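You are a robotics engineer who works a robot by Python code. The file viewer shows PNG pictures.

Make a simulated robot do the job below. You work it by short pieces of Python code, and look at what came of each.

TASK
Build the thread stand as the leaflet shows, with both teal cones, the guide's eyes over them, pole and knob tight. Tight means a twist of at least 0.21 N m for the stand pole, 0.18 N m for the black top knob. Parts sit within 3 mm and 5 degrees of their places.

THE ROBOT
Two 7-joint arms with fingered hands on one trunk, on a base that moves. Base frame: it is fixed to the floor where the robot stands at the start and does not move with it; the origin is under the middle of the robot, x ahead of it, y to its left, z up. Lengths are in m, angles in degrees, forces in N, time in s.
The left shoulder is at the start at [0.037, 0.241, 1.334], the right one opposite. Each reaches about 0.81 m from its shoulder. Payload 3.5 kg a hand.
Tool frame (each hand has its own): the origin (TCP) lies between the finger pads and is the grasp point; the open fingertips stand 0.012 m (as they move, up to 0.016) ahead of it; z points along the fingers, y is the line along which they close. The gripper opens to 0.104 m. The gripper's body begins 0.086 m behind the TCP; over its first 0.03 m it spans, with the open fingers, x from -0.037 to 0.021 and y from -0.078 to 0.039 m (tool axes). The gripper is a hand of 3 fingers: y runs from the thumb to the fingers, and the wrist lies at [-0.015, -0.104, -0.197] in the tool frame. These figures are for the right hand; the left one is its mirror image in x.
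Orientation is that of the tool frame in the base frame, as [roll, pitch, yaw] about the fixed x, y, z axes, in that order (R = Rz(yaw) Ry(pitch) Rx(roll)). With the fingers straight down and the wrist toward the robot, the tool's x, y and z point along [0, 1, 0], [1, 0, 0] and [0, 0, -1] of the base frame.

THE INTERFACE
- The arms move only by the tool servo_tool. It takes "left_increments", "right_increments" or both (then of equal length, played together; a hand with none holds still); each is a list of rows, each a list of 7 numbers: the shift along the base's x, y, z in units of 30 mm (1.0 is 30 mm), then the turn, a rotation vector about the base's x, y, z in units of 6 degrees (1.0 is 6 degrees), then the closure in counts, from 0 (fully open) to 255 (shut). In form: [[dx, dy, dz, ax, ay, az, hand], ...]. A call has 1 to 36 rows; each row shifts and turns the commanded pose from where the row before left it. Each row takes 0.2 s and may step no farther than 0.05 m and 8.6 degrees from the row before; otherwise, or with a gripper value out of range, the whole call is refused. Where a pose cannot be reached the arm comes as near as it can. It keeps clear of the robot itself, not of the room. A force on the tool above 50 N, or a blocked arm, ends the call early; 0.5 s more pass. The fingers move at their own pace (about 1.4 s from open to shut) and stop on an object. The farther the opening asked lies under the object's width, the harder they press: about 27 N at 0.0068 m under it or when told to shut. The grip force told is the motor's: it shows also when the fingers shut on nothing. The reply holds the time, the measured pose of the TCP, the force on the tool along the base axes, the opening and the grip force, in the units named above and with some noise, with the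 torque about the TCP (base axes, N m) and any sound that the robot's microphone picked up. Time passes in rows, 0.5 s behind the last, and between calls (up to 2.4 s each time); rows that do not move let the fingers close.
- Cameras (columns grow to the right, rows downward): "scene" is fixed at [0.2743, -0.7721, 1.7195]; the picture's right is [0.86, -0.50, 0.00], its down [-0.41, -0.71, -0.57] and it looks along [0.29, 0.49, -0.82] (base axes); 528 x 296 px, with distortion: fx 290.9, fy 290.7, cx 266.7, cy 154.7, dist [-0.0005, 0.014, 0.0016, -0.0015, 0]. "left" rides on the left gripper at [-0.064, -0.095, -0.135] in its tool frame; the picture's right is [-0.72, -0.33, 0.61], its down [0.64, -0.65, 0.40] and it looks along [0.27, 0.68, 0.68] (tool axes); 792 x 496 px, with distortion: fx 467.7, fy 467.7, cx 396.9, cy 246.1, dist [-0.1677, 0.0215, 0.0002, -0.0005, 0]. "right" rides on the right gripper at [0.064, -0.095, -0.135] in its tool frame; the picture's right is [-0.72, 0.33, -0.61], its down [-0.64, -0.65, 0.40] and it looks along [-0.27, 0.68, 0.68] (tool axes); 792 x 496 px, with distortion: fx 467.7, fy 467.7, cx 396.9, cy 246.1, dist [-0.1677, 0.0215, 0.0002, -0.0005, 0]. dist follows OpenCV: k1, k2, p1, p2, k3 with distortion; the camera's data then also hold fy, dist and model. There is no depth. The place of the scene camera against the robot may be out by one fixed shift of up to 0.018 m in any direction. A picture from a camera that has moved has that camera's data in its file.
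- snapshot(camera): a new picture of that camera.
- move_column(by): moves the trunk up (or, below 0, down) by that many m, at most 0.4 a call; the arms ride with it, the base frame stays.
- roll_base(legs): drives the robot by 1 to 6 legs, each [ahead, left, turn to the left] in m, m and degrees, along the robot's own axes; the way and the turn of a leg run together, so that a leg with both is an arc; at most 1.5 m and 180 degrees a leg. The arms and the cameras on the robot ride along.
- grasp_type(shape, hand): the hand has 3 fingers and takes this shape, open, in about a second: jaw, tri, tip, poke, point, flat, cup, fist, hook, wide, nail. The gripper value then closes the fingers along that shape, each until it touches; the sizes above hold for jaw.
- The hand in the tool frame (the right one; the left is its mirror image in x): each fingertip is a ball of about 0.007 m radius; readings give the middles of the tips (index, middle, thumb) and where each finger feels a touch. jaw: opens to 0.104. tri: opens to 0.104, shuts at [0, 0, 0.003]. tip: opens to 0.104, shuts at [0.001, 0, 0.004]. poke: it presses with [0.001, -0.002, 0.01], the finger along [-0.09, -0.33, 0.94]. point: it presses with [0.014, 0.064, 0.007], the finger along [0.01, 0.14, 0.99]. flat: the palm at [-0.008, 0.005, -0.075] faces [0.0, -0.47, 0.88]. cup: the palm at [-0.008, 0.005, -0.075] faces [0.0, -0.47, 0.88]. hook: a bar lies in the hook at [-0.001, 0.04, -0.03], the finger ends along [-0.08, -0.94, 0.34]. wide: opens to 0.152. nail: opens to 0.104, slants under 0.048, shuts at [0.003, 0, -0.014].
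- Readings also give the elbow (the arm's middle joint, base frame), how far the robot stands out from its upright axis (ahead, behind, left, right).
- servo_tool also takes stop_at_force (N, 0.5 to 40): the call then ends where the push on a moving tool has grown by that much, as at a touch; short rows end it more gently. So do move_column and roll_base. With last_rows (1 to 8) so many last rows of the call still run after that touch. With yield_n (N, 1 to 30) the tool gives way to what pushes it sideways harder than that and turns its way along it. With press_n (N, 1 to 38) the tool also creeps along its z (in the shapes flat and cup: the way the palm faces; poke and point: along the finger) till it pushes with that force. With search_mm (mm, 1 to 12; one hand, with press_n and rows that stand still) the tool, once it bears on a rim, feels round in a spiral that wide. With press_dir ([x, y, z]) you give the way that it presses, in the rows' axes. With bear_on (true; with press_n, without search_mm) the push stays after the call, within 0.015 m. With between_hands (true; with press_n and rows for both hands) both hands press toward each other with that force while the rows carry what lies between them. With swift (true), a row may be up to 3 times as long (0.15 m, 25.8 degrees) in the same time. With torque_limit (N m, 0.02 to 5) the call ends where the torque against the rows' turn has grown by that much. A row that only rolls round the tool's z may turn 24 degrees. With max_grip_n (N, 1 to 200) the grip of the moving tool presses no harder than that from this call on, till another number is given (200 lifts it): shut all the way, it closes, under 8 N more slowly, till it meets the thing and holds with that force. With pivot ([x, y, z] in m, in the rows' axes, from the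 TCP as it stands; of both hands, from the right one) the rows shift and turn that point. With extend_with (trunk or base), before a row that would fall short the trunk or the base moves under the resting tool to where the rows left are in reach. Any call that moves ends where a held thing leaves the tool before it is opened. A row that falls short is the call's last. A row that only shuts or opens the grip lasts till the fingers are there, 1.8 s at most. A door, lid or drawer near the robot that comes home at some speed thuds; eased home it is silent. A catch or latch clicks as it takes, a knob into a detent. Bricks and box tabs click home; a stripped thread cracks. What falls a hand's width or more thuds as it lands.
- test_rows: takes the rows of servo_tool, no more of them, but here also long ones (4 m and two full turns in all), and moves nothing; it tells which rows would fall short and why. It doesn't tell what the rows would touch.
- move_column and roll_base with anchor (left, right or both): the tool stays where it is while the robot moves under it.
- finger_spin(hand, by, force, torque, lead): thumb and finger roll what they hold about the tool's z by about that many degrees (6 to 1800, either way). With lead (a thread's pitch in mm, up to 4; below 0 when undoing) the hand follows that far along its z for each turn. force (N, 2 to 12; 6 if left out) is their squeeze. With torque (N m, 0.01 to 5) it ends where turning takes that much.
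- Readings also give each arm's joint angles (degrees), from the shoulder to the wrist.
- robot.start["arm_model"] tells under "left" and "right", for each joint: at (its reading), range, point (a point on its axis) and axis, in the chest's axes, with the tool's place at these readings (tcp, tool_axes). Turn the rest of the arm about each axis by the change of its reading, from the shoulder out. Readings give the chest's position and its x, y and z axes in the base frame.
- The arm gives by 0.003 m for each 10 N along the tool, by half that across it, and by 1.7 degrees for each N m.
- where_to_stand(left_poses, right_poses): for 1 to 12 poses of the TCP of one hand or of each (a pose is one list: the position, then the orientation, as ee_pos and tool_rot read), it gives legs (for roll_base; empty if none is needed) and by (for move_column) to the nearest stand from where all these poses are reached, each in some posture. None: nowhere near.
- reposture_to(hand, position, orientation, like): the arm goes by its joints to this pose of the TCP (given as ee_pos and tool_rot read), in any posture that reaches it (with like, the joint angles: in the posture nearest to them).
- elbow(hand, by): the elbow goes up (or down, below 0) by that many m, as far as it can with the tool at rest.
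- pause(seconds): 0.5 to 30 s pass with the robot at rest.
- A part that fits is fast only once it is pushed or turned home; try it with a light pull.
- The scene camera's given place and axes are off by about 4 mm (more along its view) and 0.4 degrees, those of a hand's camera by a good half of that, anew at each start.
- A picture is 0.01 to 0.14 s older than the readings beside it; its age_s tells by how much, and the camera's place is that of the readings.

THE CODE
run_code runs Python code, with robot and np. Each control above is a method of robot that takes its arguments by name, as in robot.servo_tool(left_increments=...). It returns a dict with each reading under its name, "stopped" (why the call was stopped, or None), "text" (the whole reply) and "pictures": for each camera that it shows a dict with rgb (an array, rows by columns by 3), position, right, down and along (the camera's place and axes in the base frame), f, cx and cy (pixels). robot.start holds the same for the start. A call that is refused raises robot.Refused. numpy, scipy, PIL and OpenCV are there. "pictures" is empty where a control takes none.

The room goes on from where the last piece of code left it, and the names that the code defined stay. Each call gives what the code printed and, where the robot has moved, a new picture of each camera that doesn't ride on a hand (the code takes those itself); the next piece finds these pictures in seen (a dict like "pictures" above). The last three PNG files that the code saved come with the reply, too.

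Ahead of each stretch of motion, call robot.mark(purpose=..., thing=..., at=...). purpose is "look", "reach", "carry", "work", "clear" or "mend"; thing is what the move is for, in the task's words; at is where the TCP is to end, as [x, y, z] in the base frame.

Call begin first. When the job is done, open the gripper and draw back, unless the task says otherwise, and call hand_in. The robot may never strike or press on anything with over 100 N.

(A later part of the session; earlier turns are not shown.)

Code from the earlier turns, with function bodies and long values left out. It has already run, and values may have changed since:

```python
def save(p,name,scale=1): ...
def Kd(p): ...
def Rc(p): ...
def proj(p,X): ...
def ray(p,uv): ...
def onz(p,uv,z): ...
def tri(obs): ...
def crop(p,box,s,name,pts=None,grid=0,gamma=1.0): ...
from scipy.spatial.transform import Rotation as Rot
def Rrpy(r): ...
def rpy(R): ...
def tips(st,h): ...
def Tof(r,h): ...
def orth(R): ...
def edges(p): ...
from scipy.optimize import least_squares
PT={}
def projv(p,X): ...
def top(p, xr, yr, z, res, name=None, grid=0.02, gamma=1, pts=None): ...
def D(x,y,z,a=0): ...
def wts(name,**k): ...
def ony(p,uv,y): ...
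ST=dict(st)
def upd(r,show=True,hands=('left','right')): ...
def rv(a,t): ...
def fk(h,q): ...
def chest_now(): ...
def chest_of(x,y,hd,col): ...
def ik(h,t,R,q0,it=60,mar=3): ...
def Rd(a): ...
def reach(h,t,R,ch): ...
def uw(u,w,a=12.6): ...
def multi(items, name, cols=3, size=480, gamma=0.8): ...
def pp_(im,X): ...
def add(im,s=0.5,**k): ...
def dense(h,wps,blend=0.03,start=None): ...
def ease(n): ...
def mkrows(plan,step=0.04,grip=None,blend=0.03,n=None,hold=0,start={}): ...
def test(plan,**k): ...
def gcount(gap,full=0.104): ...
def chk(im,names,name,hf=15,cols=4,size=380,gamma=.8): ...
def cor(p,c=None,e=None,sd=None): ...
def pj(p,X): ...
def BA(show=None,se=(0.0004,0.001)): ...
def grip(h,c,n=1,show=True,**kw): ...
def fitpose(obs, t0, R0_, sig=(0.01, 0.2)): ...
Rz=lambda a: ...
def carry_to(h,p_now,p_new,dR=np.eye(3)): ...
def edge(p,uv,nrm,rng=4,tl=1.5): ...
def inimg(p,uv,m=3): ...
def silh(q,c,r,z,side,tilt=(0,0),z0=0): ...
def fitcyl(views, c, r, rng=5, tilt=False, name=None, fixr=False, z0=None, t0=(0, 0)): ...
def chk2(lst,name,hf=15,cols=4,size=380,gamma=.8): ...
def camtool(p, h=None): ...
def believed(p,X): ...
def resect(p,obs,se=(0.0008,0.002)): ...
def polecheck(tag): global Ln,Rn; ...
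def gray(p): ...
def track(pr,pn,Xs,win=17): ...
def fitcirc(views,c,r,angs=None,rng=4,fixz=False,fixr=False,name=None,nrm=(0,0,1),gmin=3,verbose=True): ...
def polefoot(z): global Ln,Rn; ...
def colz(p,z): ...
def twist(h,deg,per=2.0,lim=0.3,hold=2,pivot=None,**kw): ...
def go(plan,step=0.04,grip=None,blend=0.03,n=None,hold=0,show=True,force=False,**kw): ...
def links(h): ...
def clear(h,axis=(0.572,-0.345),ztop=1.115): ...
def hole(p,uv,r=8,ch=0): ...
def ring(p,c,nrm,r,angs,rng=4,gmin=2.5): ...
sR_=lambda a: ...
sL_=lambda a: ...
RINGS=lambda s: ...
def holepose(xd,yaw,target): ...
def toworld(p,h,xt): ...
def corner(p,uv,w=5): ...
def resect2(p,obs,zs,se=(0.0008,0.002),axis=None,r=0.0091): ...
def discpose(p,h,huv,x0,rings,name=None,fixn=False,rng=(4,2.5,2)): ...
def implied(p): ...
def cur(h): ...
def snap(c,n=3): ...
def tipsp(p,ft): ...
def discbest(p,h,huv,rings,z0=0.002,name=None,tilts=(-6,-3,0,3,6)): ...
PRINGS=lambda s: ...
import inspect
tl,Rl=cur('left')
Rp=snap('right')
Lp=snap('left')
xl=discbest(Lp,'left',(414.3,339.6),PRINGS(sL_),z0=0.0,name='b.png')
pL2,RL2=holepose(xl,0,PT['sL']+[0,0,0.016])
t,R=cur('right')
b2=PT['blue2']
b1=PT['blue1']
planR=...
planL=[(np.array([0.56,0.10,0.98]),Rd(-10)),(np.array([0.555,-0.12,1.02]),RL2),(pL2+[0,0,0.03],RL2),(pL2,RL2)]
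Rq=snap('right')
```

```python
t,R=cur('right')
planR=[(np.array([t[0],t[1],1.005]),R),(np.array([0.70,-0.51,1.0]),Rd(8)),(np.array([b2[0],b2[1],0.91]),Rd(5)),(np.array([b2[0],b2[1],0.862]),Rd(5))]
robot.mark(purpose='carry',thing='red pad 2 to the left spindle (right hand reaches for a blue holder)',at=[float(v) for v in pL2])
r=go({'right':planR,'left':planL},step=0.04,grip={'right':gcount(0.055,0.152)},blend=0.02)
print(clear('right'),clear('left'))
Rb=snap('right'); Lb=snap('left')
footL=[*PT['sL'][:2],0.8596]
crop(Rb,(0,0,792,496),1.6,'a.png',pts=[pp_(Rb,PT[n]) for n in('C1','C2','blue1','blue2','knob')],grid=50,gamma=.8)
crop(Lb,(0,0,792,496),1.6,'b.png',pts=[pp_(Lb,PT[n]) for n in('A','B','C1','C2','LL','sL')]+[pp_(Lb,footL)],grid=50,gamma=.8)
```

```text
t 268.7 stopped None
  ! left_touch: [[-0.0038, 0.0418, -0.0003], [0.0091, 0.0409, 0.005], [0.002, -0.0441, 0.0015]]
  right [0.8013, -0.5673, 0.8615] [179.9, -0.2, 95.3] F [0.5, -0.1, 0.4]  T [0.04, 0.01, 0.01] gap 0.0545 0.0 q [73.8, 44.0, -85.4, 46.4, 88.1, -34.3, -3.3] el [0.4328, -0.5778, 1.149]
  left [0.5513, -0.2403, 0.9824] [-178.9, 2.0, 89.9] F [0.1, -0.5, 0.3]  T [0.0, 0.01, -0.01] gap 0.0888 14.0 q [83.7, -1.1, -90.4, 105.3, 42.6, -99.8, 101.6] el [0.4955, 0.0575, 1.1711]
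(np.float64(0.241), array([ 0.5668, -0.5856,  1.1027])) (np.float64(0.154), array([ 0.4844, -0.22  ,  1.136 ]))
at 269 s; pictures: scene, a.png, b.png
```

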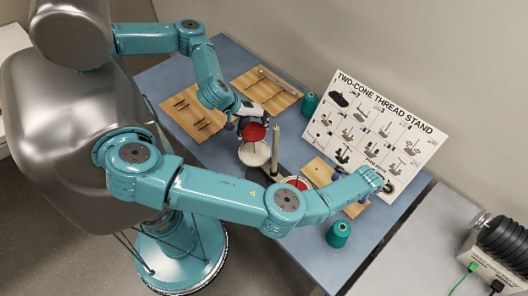

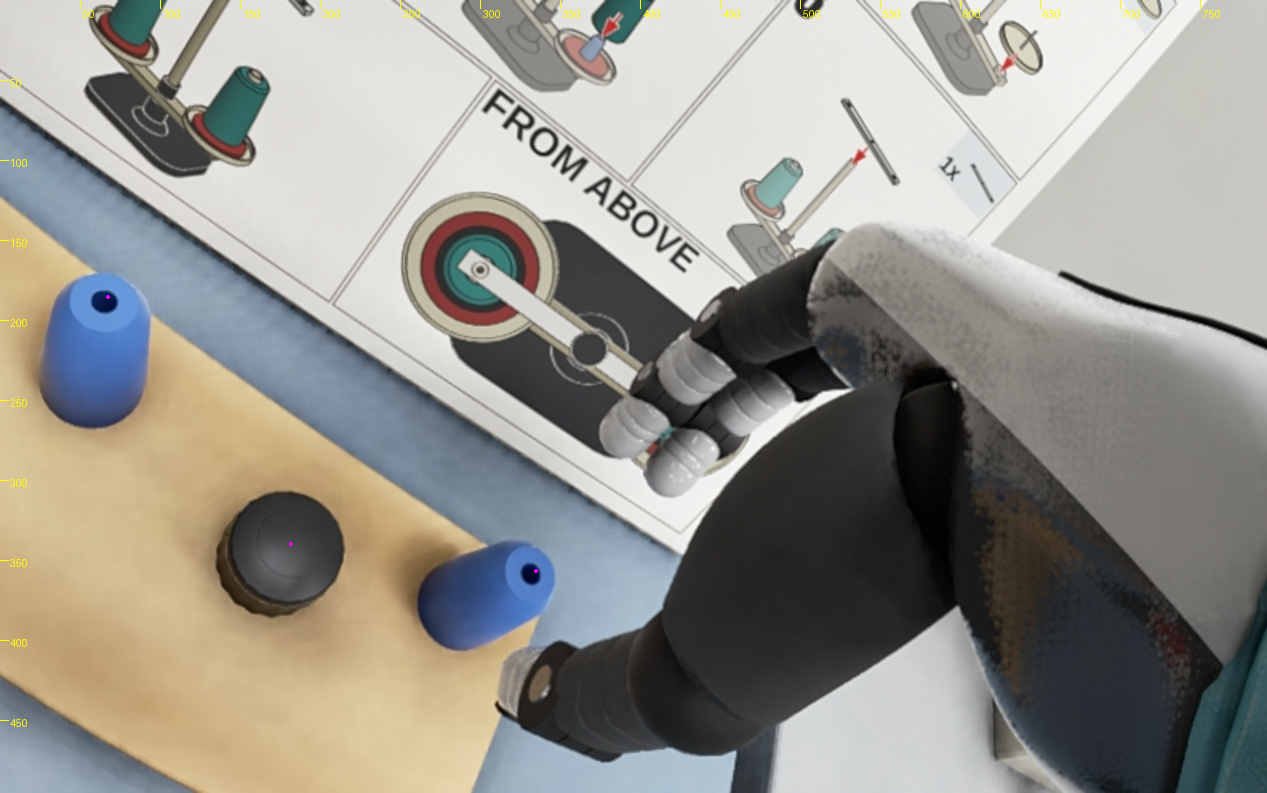

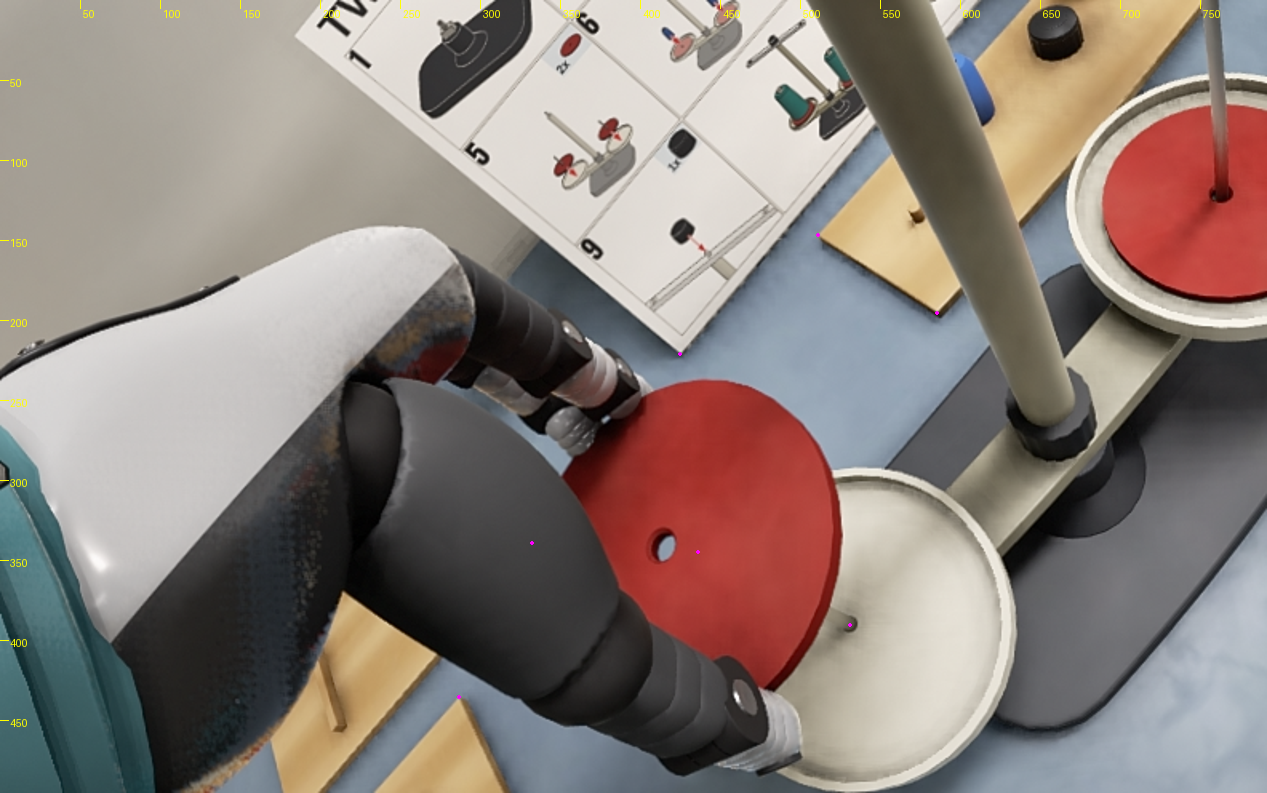

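```python
footR=[*PT['sR'][:2],0.8636]
its=[(Lb,pp_(Lb,x),12,[pp_(Lb,x)]) for x in(PT['C1'],PT['C2'],PT['LL'],PT['B'],footL,footR)]
print([np.round(i[1],1) for i in its])
multi(its,'a.png',cols=3,size=420)
multi([(Rb,(65,205),60,[pp_(Rb,PT['blue1'])]),(Rb,(305,370),50,[pp_(Rb,PT['blue2'])]),(Rb,(175,345),50,[pp_(Rb,PT['knob'])])],'b.png',cols=3,size=520,gamma=.6)
xl2=discbest(Lb,'left',(414.2,340.6),PRINGS(sL_),z0=0.002,name='c.png')
```

```text
[array([510.5, 146.5]), array([585.2, 195. ]), array([424.5, 220.8]), array([286.5, 435. ]), array([530.7, 390. ]), array([763.1, 121.5])]
disc hole(tool) [0.0021 0.0003 0.0018] tilt [-0.6213  0.9662] n 27 med 0.08 hole res [-0.0082  0.0396]
at 269 s; pictures: a.png, b.png, c.png
```

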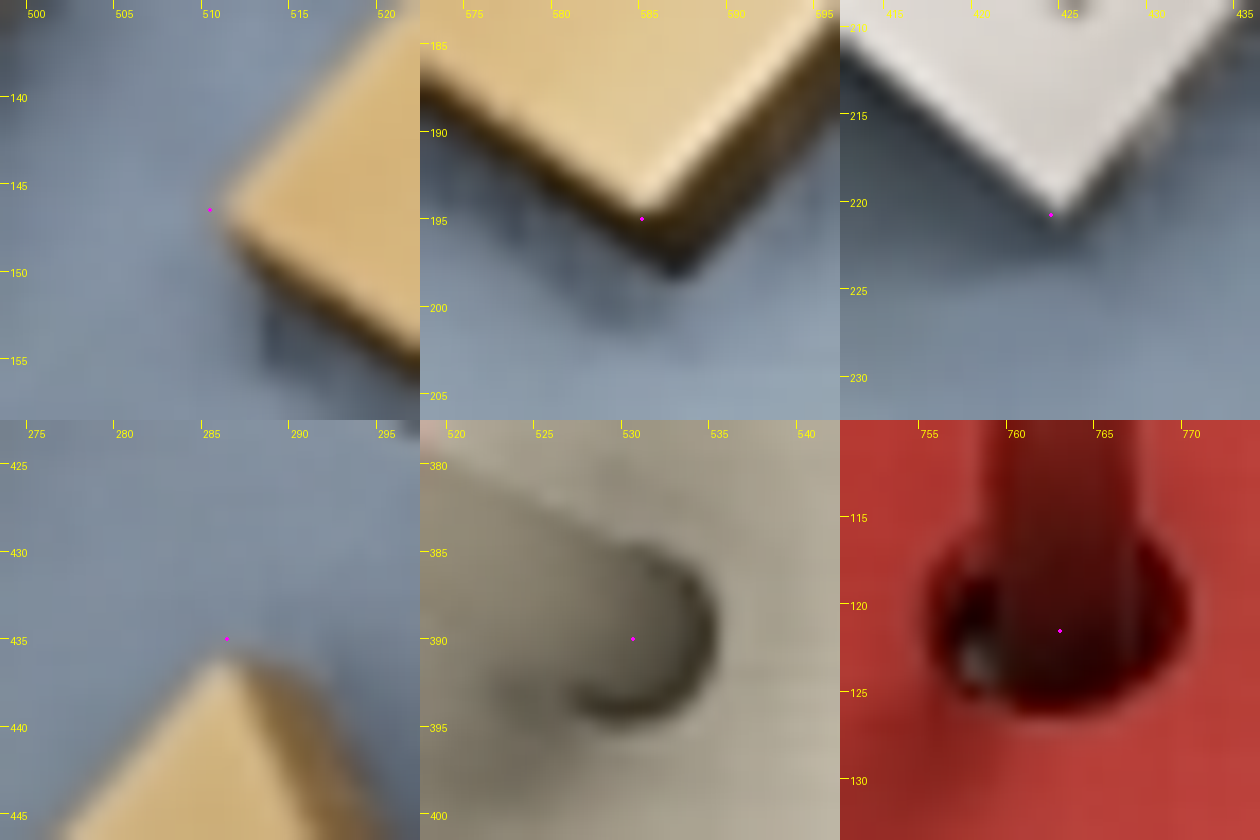

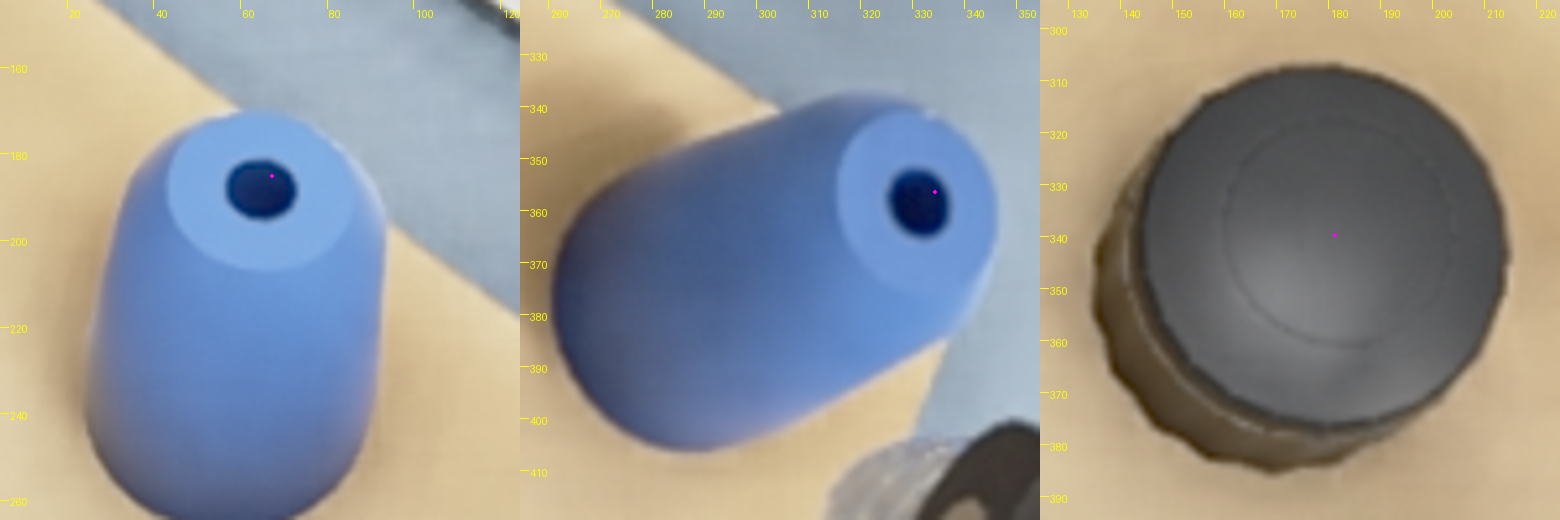

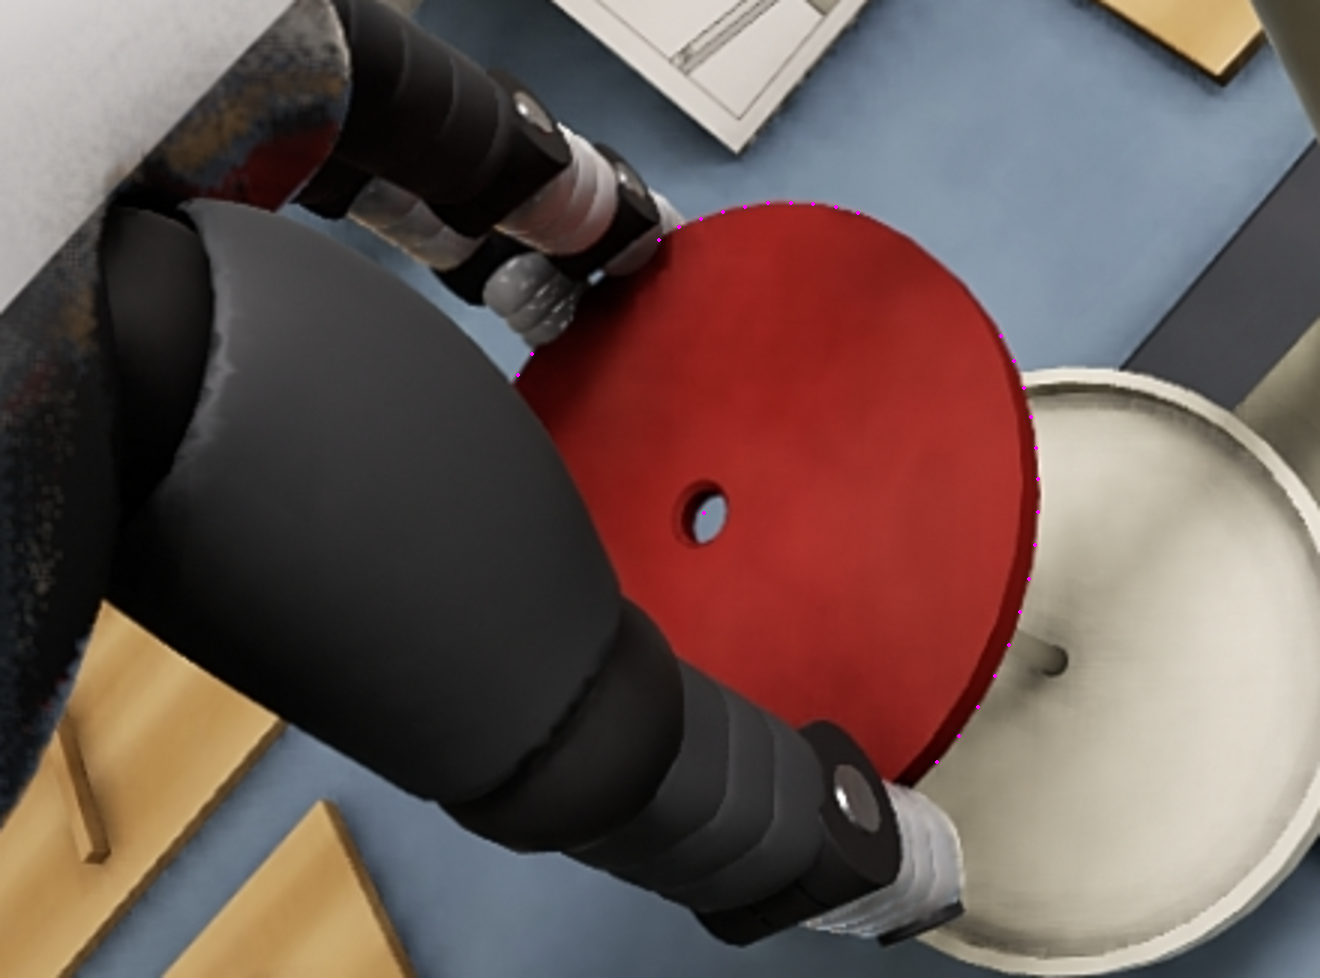

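```python
resect2(Lb,[('C1',(510.7,146.7)),('C2',(585.3,195.1)),('LL',(425.0,221.2)),('B',(286.4,435.3)),(footL,(530.5,389.9)),(footR,(762.9,120.9))],np.arange(0.88,1.0,0.02))
hwL=toworld(Lb,'left',xl2[:3]); dL=PT['sL'][:2]-hwL[:2]; print(hwL,dL)
h1=hole(Rb,(65,188),13,ch=2); h2=hole(Rb,(331,358.5),11,ch=2); print(h1,h2)
X1=onz(cor(Rb),h1,0.8299); X2=onz(cor(Rb),h2,0.8299); print(X1,X2)
al=np.arange(0,360,8)
for X in (X1,X2):
    fitcirc([(Rb,al)],X,0.008,rng=3,fixz=True)
    fitcirc([(Rb,al)],X,0.003,rng=3,fixz=True)
# bottom rim, side toward the camera
c=cor(Rb)['position']
for X in (X1,X2):
    a0=np.degrees(np.arctan2(*(c[:2]-X[:2])[::-1]))
    print(a0); fitcirc([(Rb,a0+np.arange(-75,76,6))],[X[0],X[1],0.787],0.0135,rng=4,fixz=True,name='a.png')
Xk=onz(cor(Rb),(180,339),0.8051); print(Xk)
fitcirc([(Rb,al)],Xk,0.009,rng=3,fixz=True,gmin=1,name='b.png')
```

```text
resect [ 0.   0.8 -0.3] [-0.05 -0.04 -0.06] [ 0.  -0.2  0.2 -0.2 -0.3 -0.4  0.1  0.1  0.8  0.   0.7  0.2] pole 12 0.8
[ 0.5515 -0.2376  0.9796] [ 0.0007 -0.0026]
(np.float64(64.82464798624213), np.float64(188.37861710191473)) (np.float64(331.2690911798097), np.float64(358.6375700273595))
[ 0.7738 -0.4487  0.8299] [ 0.7989 -0.5652  0.8299]
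circle [ 0.7738 -0.4487  0.8299] r 0.0074 n 45 med 0.14
circle [ 0.7738 -0.4487  0.8299] r 0.0028 n 45 med 0.04
circle [ 0.7989 -0.5652  0.8299] r 0.0074 n 43 med 0.09
circle [ 0.7989 -0.5652  0.8299] r 0.0028 n 45 med 0.06
-138.7254279376217
circle [ 0.7743 -0.4483  0.787 ] r 0.0135 n 26 med 0.05
151.13000746882028
circle [ 0.7995 -0.5655  0.787 ] r 0.0135 n 26 med 0.04
[ 0.7729 -0.5155  0.8051]
circle [ 0.7729 -0.516   0.8051] r 0.0087 n 45 med 0.56
at 269 s; pictures: a.png, b.png
```

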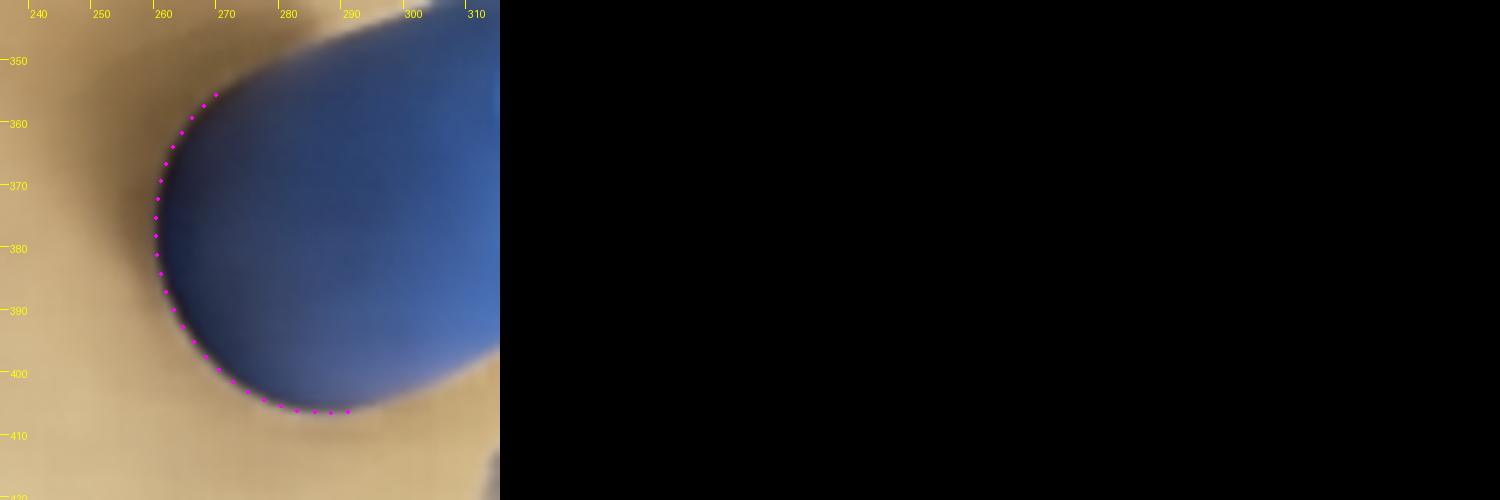

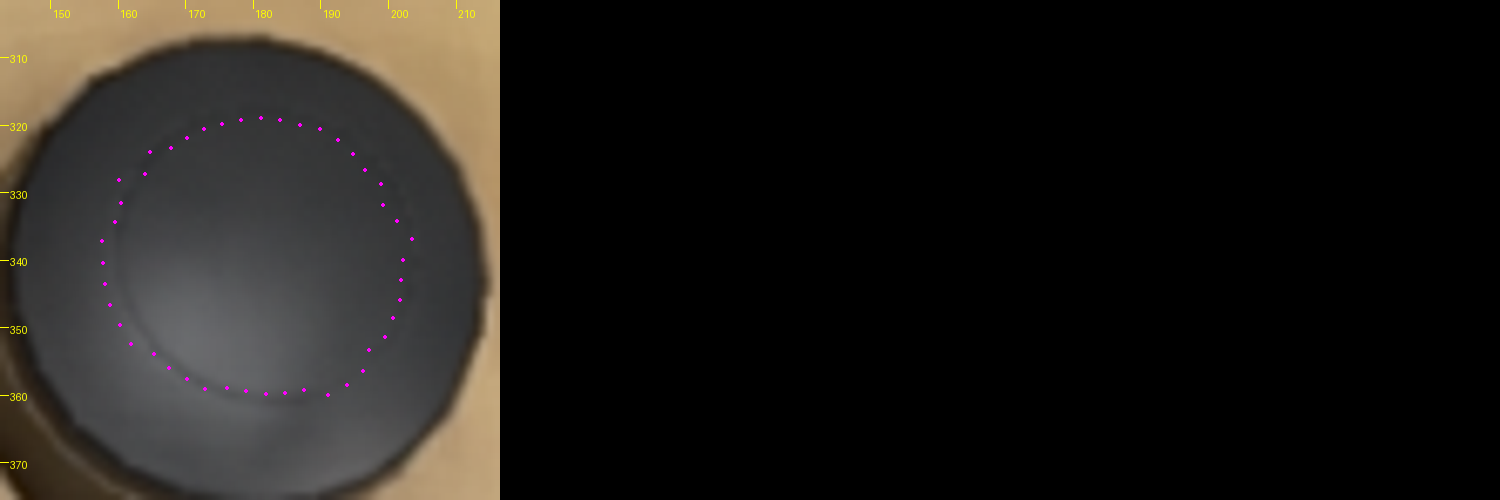

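```python
XB1,XB2,XK=X1.copy(),X2.copy(),Xk.copy()
tl,Rl=cur('left'); 
pg=np.array([XB2[0]+0.0002,XB2[1],0.819])-Rd(5)@np.array([-0.0015,0,0])
t,R=cur('right')
robot.mark(purpose='carry',thing='red pad 2 onto the left spindle (right hand reaches for a blue holder)',at=[float(tl[0]+dL[0]),float(tl[1]+dL[1]),0.89])
r=go({'left':[(tl+[dL[0],dL[1],-0.003],Rl),(tl+[dL[0],dL[1],-0.028],Rl)],'right':[(np.array([pg[0],pg[1],0.85]),Rd(5)),(pg,Rd(5))]},step=0.0055,blend=0.002,stop_at_force=3.5)
Lc=snap('left'); Rc_=snap('right')
crop(Lc,(280,150,700,496),2.4,'a.png',grid=20,gamma=.8)
crop(Rc_,(180,180,600,496),2.4,'b.png',grid=20,gamma=.8)
print(cur('right')[0],pg)
```

```text
t 271.2 stopped None
  ! left_touch: [[-0.0032, 0.0415, -0.0002], [0.0103, 0.0417, 0.0044], [0.0015, -0.0448, 0.0009]]
  left [0.5534, -0.2438, 0.9561] [-178.9, 1.9, 90.0] F [0.2, 1.2, -0.3]  T [0.03, 0.02, 0.01] gap 0.0899 13.5 q [82.2, -1.6, -93.8, 103.3, 40.4, -96.9, 102.8] el [0.4919, 0.0577, 1.1629]
  right [0.7992, -0.5628, 0.8218] [179.9, 0.0, 94.8] F [-0.6, -0.2, -0.3]  T [0.04, -0.02, -0.01] gap 0.0545 0.1 q [69.3, 39.7, -83.1, 39.3, 90.2, -30.9, -8.1] el [0.4397, -0.5608, 1.1258]
[ 0.7994 -0.5635  0.8217] [ 0.7989 -0.5637  0.819 ]
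at 271 s; pictures: scene, a.png, b.png
```

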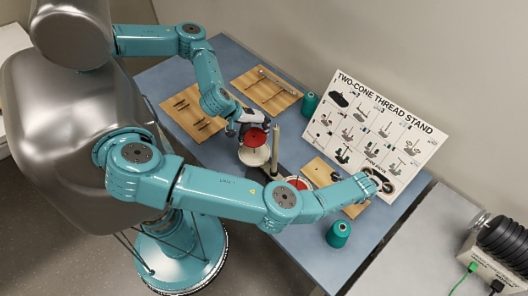

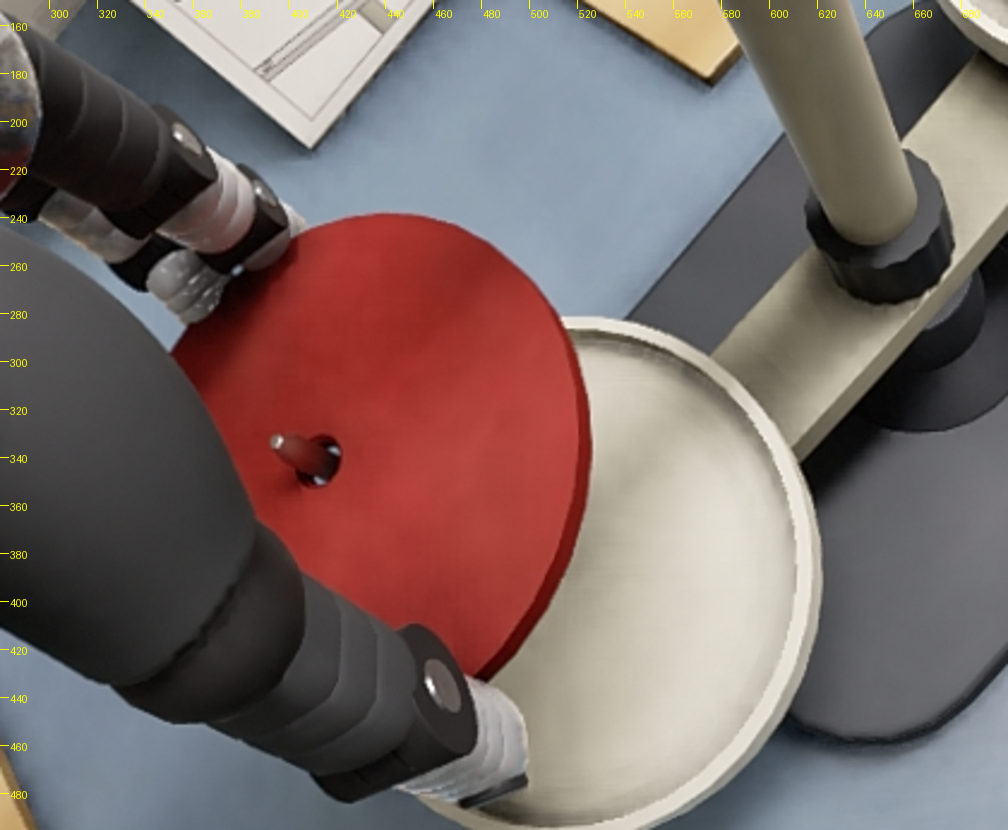

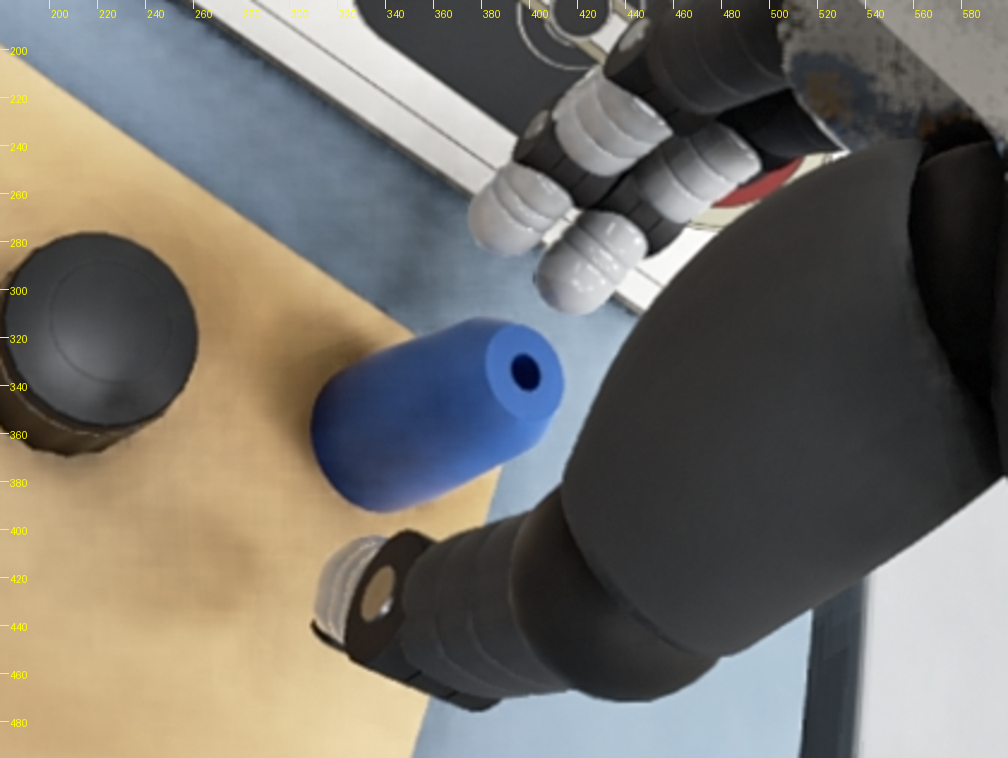

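```python
def revpose(p,h,huv,x0tilt,rings,z0,name=None,H=None,rng=(3,2,1.5),box=(240,230,520,440),s=4):
    # rings: (r, depth below top, angles in the tool frame); x = top centre (tool), tilt
    t,R=p['tcp'][h]; q=dict(camtool(p)); q['position']=R.T@(q['position']-t); q['R']=q['R']@R; q['right'],q['down'],q['along']=q['R']
    v=ray(q,huv)[0]; o=q['position']; x=np.r_[o+v*(z0-o[2])/v[2],x0tilt]
    def pt(x,r,hh,a):
        M=Rot.from_rotvec([x[3],x[4],0]).as_matrix(); return x[:3]+M@np.array([r*np.cos(a),r*np.sin(a),hh])
    for rg in rng:
        E=[]
        for r,hh,an in rings:
            for a in np.radians(an):
                uv=pj(q,pt(x,r,hh,a)); tn=pj(q,pt(x,r,hh,a+.01))-uv; tn/=np.linalg.norm(tn); n_=np.array([-tn[1],tn[0]])
                if not inimg(p,uv): continue
                e,g=edge(p,uv,n_,rg,tl=1.0)
                if g>2: E.append((r,hh,a,n_,e))
        def res(y): return np.r_[[(pj(q,pt(y,r,hh,a))-e)@n_ for r,hh,a,n_,e in E],y[3:]/.1,(y[2]-z0)/H]
        s_=least_squares(res,x,x_scale=.001,loss='soft_l1',f_scale=.3); x=s_.x
    bot=pt(x,0,rings[-1][1],0)
    print('top(tool)',x[:3],'tilt',np.degrees(x[3:]).round(2),'bottom',bot,'n',len(E),'med %.2f'%np.median(np.abs(s_.fun[:len(E)])))
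    if name: crop(p,box,s,name,pts=np.array([k[4] for k in E]),gamma=.7)
    return x,bot
BR=[(0.0074,0,np.arange(0,360,10)),(0.0028,0,np.arange(0,360,20)),(0.0135,0.0425,-56+np.arange(-70,71,5))]
hh=hole(Rc_,(398,334),10,ch=2); print(hh)
xb,bb=revpose(Rc_,'right',hh,(0,0),BR,-0.008,'b.png',H=0.002)
print(tri([(cor(Rb),h2),(cor(Rc_),hh)]))
tl,Rl=cur('left'); t,R=cur('right')
robot.mark(purpose='carry',thing='red pad 2 down the left spindle',at=[float(tl[0]),float(tl[1]),0.891])
r=go({'left':[(np.array([tl[0],tl[1]+0.0003,0.8905]),Rl)],'right':[(t+[0,0,-0.003],R)]},step=0.0055,stop_at_force=4)
if not r['stopped']:
    robot.mark(purpose='reach',thing='blue holder (left hand lets red pad 2 go)',at=[float(v) for v in pg])
    grip('left',gcount(0.104,0.152),1)
    r=grip('right',255,3,max_grip_n=10); print(r['right_fingertips'])
    Lc=snap('left'); Rd_=snap('right')
    crop(Lc,(280,100,792,496),2.2,'a.png',grid=20,gamma=.8)
    crop(Rd_,(180,180,600,496),2.4,'c.png',grid=20,gamma=.8)
```

```text
(np.float64(398.56419882917936), np.float64(334.83273214849095))
top(tool) [-0.002   0.0004 -0.0085] tilt [-0.63 -0.47] bottom [-0.0024  0.0008  0.034 ] n 83 med 0.06
(array([ 0.796 , -0.5634,  0.835 ]), [[-0.1, -0.4], [0.1, 0.4]])
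t 274.6 stopped None
  ! left_touch: [[-0.0044, 0.0422, 0.0008], [0.0105, 0.0414, 0.0049], [0.0015, -0.044, 0.001]]
  left [0.5522, -0.2434, 0.8898] [-178.8, 1.9, 90.0] F [1.1, 1.5, 0.0]  T [0.01, 0.01, 0.01] gap 0.0893 13.9 q [73.4, -1.5, -97.8, 98.2, 31.1, -92.1, 102.0] el [0.4766, 0.0561, 1.1167]
  right [0.7976, -0.5629, 0.8166] [179.9, 0.0, 94.8] F [0.5, -0.4, -1.5]  T [-0.02, -0.06, 0.04] gap 0.0545 0.0 q [68.7, 39.3, -82.8, 38.7, 90.5, -30.4, -8.7] el [0.4376, -0.5587, 1.1244]
t 276.1 stopped None
  left [0.552, -0.2436, 0.8898] [-178.8, 1.9, 90.0] F [-0.6, 0.2, 1.0] [0.49, 0.28, 0.26] T [-0.01, -0.02, -0.01] gap 0.1052 0.0 q [73.4, -1.5, -97.8, 98.2, 31.1, -92.1, 102.0] el [0.4766, 0.0561, 1.1167]
t 278.5 stopped None
  ! right_touch: [[0.0041, 0.0103, 0.0045], [-0.0094, 0.0112, 0.0034], [-0.0016, -0.0103, 0.0032]]
  right [0.7976, -0.5627, 0.817] [179.9, 0.0, 94.8] F [0.6, 0.5, -0.3] [0.02, -0.13, 0.06] T [-0.02, 0.0, -0.01] gap 0.0164 10.7 q [68.8, 39.3, -82.8, 38.7, 90.5, -30.5, -8.7] el [0.4376, -0.5587, 1.1244]
[[0.0056, 0.0145, 0.0037], [-0.0109, 0.0164, 0.0044], [0.0004, -0.0149, 0.0035]]
at 279 s; pictures: scene, b.png, a.png, c.png
```

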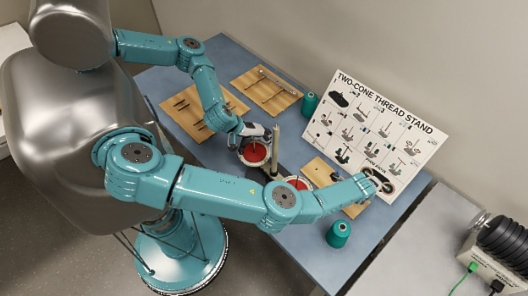

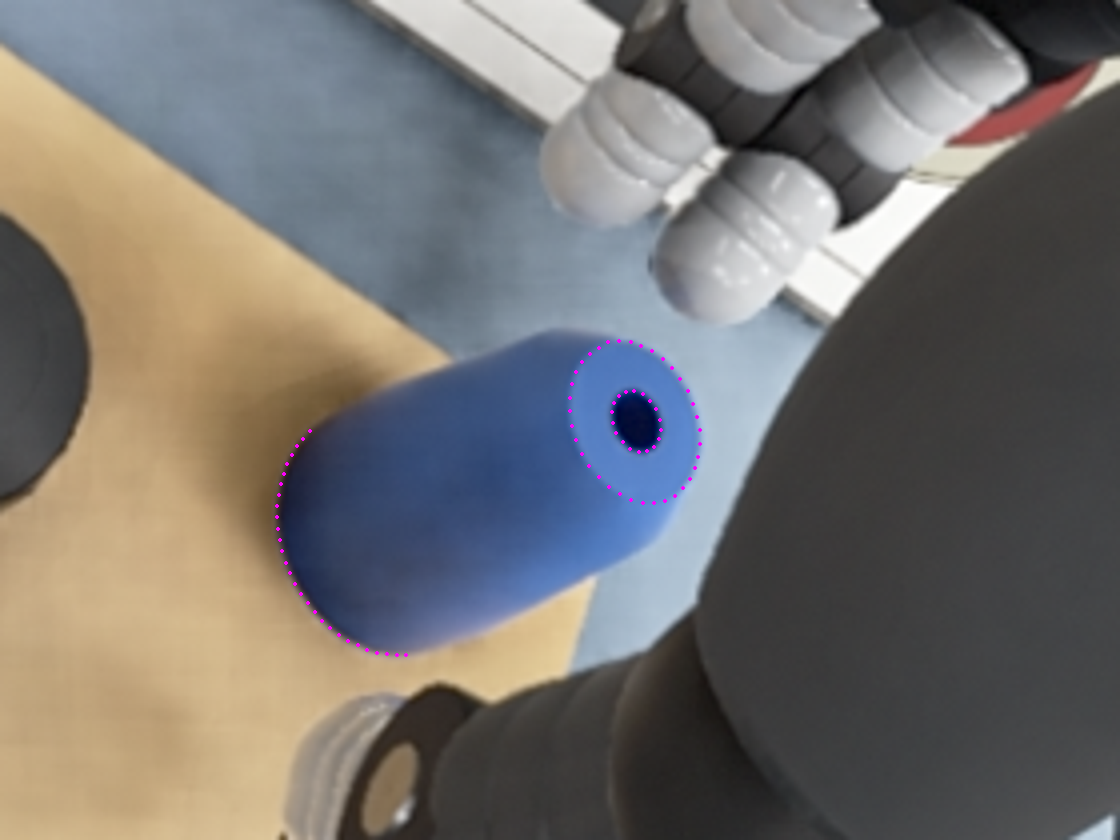

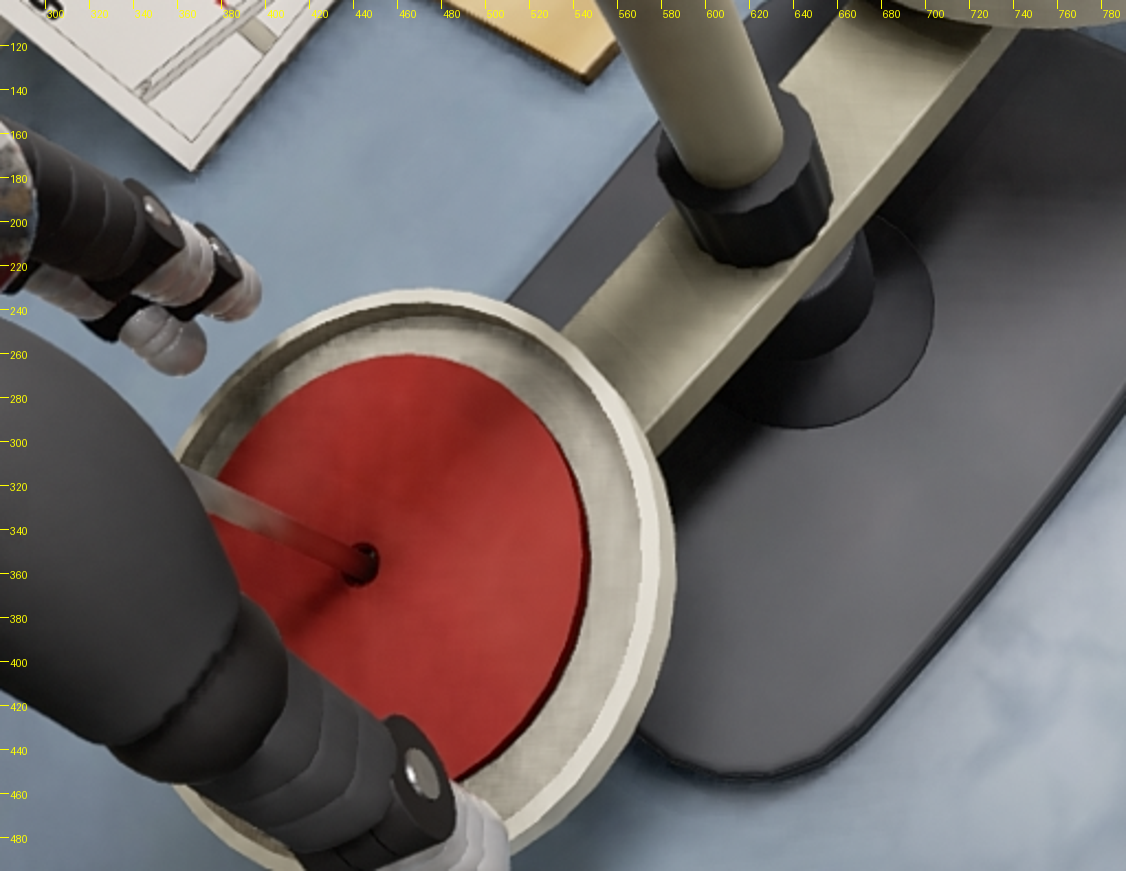

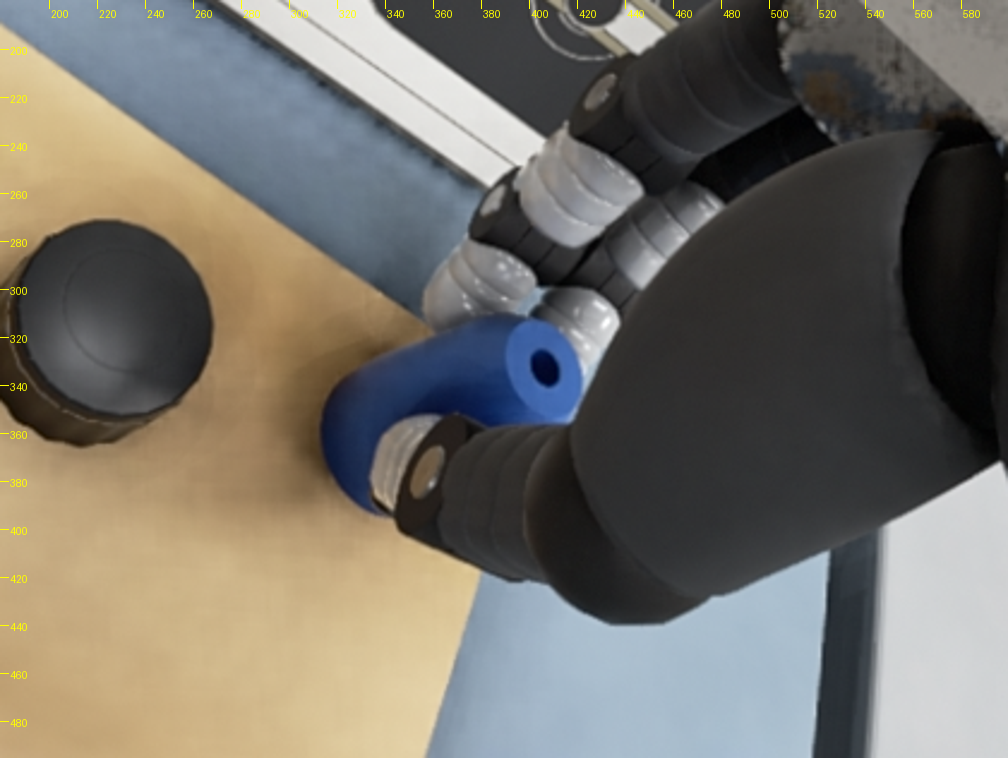

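```python
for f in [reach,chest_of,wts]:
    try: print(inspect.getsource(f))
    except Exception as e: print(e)
print(type(D)); 
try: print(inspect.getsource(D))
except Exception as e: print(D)
def P6(p,yaw,R=None): return [*map(float,p),*map(float,rpy(Rd(yaw) if R is None else R))]
c1=PT['cone1']; c2=PT['cone2']; gh=PT['ghole']
for nm,poses in [('cone1 yaw-15',[P6([c1[0],c1[1],0.865],-15)]),('cone1 yaw-30',[P6([c1[0],c1[1],0.865],-30)]),('cone1 yaw0',[P6([c1[0],c1[1],0.865],0)]),('guide',[P6([gh[0]-0.013,gh[1]+0.048,0.805],15)]),('guide c',[P6([gh[0],gh[1],0.805],15)])]:
    r=robot.where_to_stand(left_poses=poses); print(nm,r['text'])
```

```text
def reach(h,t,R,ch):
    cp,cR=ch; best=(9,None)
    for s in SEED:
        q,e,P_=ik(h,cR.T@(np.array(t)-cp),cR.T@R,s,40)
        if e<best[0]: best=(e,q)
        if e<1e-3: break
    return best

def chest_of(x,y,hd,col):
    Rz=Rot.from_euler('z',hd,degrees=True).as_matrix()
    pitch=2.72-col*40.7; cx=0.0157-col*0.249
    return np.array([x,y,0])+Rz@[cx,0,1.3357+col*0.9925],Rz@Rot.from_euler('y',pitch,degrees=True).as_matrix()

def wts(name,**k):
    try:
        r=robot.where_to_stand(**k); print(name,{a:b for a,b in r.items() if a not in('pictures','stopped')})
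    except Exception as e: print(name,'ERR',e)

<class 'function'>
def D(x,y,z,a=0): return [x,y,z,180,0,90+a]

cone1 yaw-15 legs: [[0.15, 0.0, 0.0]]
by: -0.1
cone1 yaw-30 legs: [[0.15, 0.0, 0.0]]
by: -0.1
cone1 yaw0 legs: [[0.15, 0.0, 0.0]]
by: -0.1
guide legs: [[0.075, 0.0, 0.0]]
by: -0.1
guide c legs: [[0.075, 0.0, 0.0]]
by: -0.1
at 279 s; pictures: scene
```

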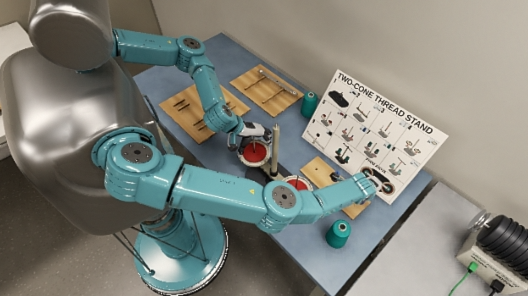

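```python
print(chest_of(0.151,-0.153,0.9,-0.1)[0],ST['chest position'])
sL,sR=PT['sL'],PT['sR']; ps=PT['psh']
jobs=[('left','cone1',[c1[0],c1[1],0.865],(-40,-25,-10,5)),('left','coneL hi',[sL[0],sL[1],1.07],(-30,-15,0,10)),('left','coneL lo',[sL[0],sL[1],0.945],(-30,-15,0,10)),
('left','guide c',[gh[0],gh[1],0.805],(15,)),('left','guide +.05',[gh[0]-0.013,gh[1]+0.048,0.805],(15,)),
('left','guide put c',[ps[0],ps[1],1.125],(10.7,)),('left','guide put .05',[ps[0]-0.0093,ps[1]+0.049,1.13],(10.7,)),('left','guide put .08',[ps[0]-0.015,ps[1]+0.0786,1.10],(10.7,)),
('right','cone2',[c2[0],c2[1],0.865],(-15,0,15,30)),('right','coneR hi',[sR[0],sR[1],1.07],(0,15,30)),('right','coneR lo',[sR[0],sR[1],0.945],(0,15,30)),
('right','knob',[0.773,-0.516,0.80],(0,15,30)),('right','knob put',[ps[0],ps[1],1.13],(-15,0,15,30,45,60)),
('right','blueL hi',[sL[0],sL[1],1.02],(0,12,25)),('right','blueL lo',[sL[0],sL[1],0.895],(0,12,25))]
for h,nm,p,yaws in jobs:
    print(h,nm,yaws,[[round(reach(h,p,Rd(y),chest_of(0.151,-0.153,0.9,col))[0]*1000) for y in yaws] for col in(-0.1,-0.15,-0.2,-0.25,-0.3)])
```

```text
[ 0.1916 -0.1524  1.2364] [0.1859, -0.154, 1.239]
left cone1 (-40, -25, -10, 5) [[54, 45, 38, 40], [31, 28, 16, 19], [12, 3, 0, 3], [0, 0, 0, 0], [0, 0, 0, 0]]
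left coneL hi (-30, -15, 0, 10) [[0, 0, 0, 0], [0, 0, 0, 0], [0, 0, 0, 0], [0, 0, 0, 0], [0, 0, 0, 0]]
left coneL lo (-30, -15, 0, 10) [[0, 0, 0, 0], [0, 0, 0, 0], [0, 0, 0, 0], [0, 0, 0, 0], [0, 0, 0, 0]]
left guide c (15,) [[9], [0], [0], [0], [0]]
left guide +.05 (15,) [[0], [0], [0], [0], [0]]
left guide put c (10.7,) [[20], [20], [21], [23], [27]]
left guide put .05 (10.7,) [[0], [0], [0], [0], [0]]
left guide put .08 (10.7,) [[0], [0], [0], [0], [0]]
right cone2 (-15, 0, 15, 30) [[0, 0, 0, 0], [0, 0, 0, 0], [0, 0, 0, 0], [0, 0, 0, 0], [0, 0, 0, 0]]
right coneR hi (0, 15, 30) [[0, 0, 0], [0, 0, 0], [0, 0, 0], [0, 0, 0], [0, 0, 0]]
right coneR lo (0, 15, 30) [[0, 0, 0], [0, 0, 0], [0, 0, 0], [0, 0, 0], [0, 0, 0]]
right knob (0, 15, 30) [[0, 0, 0], [0, 0, 0], [0, 0, 0], [0, 0, 0], [0, 0, 0]]
right knob put (-15, 0, 15, 30, 45, 60) [[0, 0, 0, 0, 0, 0], [0, 0, 0, 0, 0, 0], [0, 0, 0, 0, 0, 0], [0, 0, 0, 0, 0, 0], [0, 0, 0, 0, 0, 0]]
right blueL hi (0, 12, 25) [[0, 0, 0], [0, 0, 0], [0, 0, 0], [0, 0, 0], [0, 0, 0]]
right blueL lo (0, 12, 25) [[0, 0, 0], [0, 0, 0], [0, 2, 2], [7, 12, 12], [8, 13, 14]]
at 279 s; pictures: none, as the robot has not moved
```

```python
hh=hole(Rd_,(406.5,333),10,ch=2)
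BR2=[(0.0074,0,np.arange(0,360,10)),(0.0028,0,np.arange(0,360,20)),(0.0135,0.0425,np.arange(-35,20,4))]
xb,bb=revpose(Rd_,'right',hh,(0,0),BR2,-0.0135,'b.png',H=0.001)
t,R=cur('right'); tl,Rl=cur('left')
Rt=Rd(15)
pH=np.array([sR[0],sR[1],sR[2]+0.016])-Rt@bb+[-0.0003,-0.0005,0]; print(pH)
planR=[(t+[0,0,0.05],R),(np.array([0.76,-0.54,0.98]),Rd(8)),(np.array([0.66,-0.48,1.05]),Rt),(pH+[0,0,0.025],Rt),(pH,Rt)]
planL=[(np.array([tl[0],tl[1],1.005]),Rl),(np.array([0.62,-0.17,1.01]),Rd(-3)),(np.array([0.81,-0.10,0.99]),Rd(-10))]
robot.mark(purpose='carry',thing='blue holder to the right spindle',at=[float(v) for v in pH])
r=go({'right':planR,'left':planL},step=0.035,blend=0.02,grip={'left':gcount(0.085,0.152)})
print(clear('right'),clear('left'))
Re=snap('right'); Le=snap('left')
crop(Re,(100,100,620,496),2.4,'a.png',pts=[pp_(Re,PT[n]) for n in('C1','C2','sR')]+[pp_(Re,footR)],grid=20,gamma=.8)
crop(Le,(0,0,792,496),1.6,'c.png',pts=[pp_(Le,PT[n]) for n in('cone1','LL','eye1','ghole','UL')],grid=50,gamma=.8)
```

```text
top(tool) [-0.0022 -0.0004 -0.0132] tilt [ 1.52 -0.49] bottom [-0.0026 -0.0015  0.0292] n 68 med 0.09
[ 0.5916 -0.444   1.0116]
t 281.7 stopped None
  ! right_touch: [[0.0037, 0.0105, 0.0044], [-0.0098, 0.0111, 0.005], [-0.0008, -0.0099, 0.0031]]
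  right [0.5917, -0.4419, 1.0129] [-179.9, 0.0, 104.9] F [-0.5, 0.2, 0.3]  T [0.0, 0.01, -0.03] gap 0.0176 9.4 q [85.7, 79.4, -84.6, 129.7, 60.9, -58.9, 43.8] el [0.2967, -0.6832, 1.2257]
  left [0.8115, -0.1011, 0.9905] [179.9, 0.1, 80.1] F [-0.8, -0.1, -0.6]  T [0.03, 0.0, -0.02] gap 0.0859 0.0 q [85.6, 9.8, -80.2, 58.7, 53.0, -62.5, 42.7] el [0.499, 0.1143, 1.1891]
(np.float64(0.149), array([ 0.5259, -0.4766,  1.1673])) (np.float64(0.317), array([ 0.7102, -0.069 ,  1.1886]))
at 282 s; pictures: scene, b.png, a.png, c.png
```

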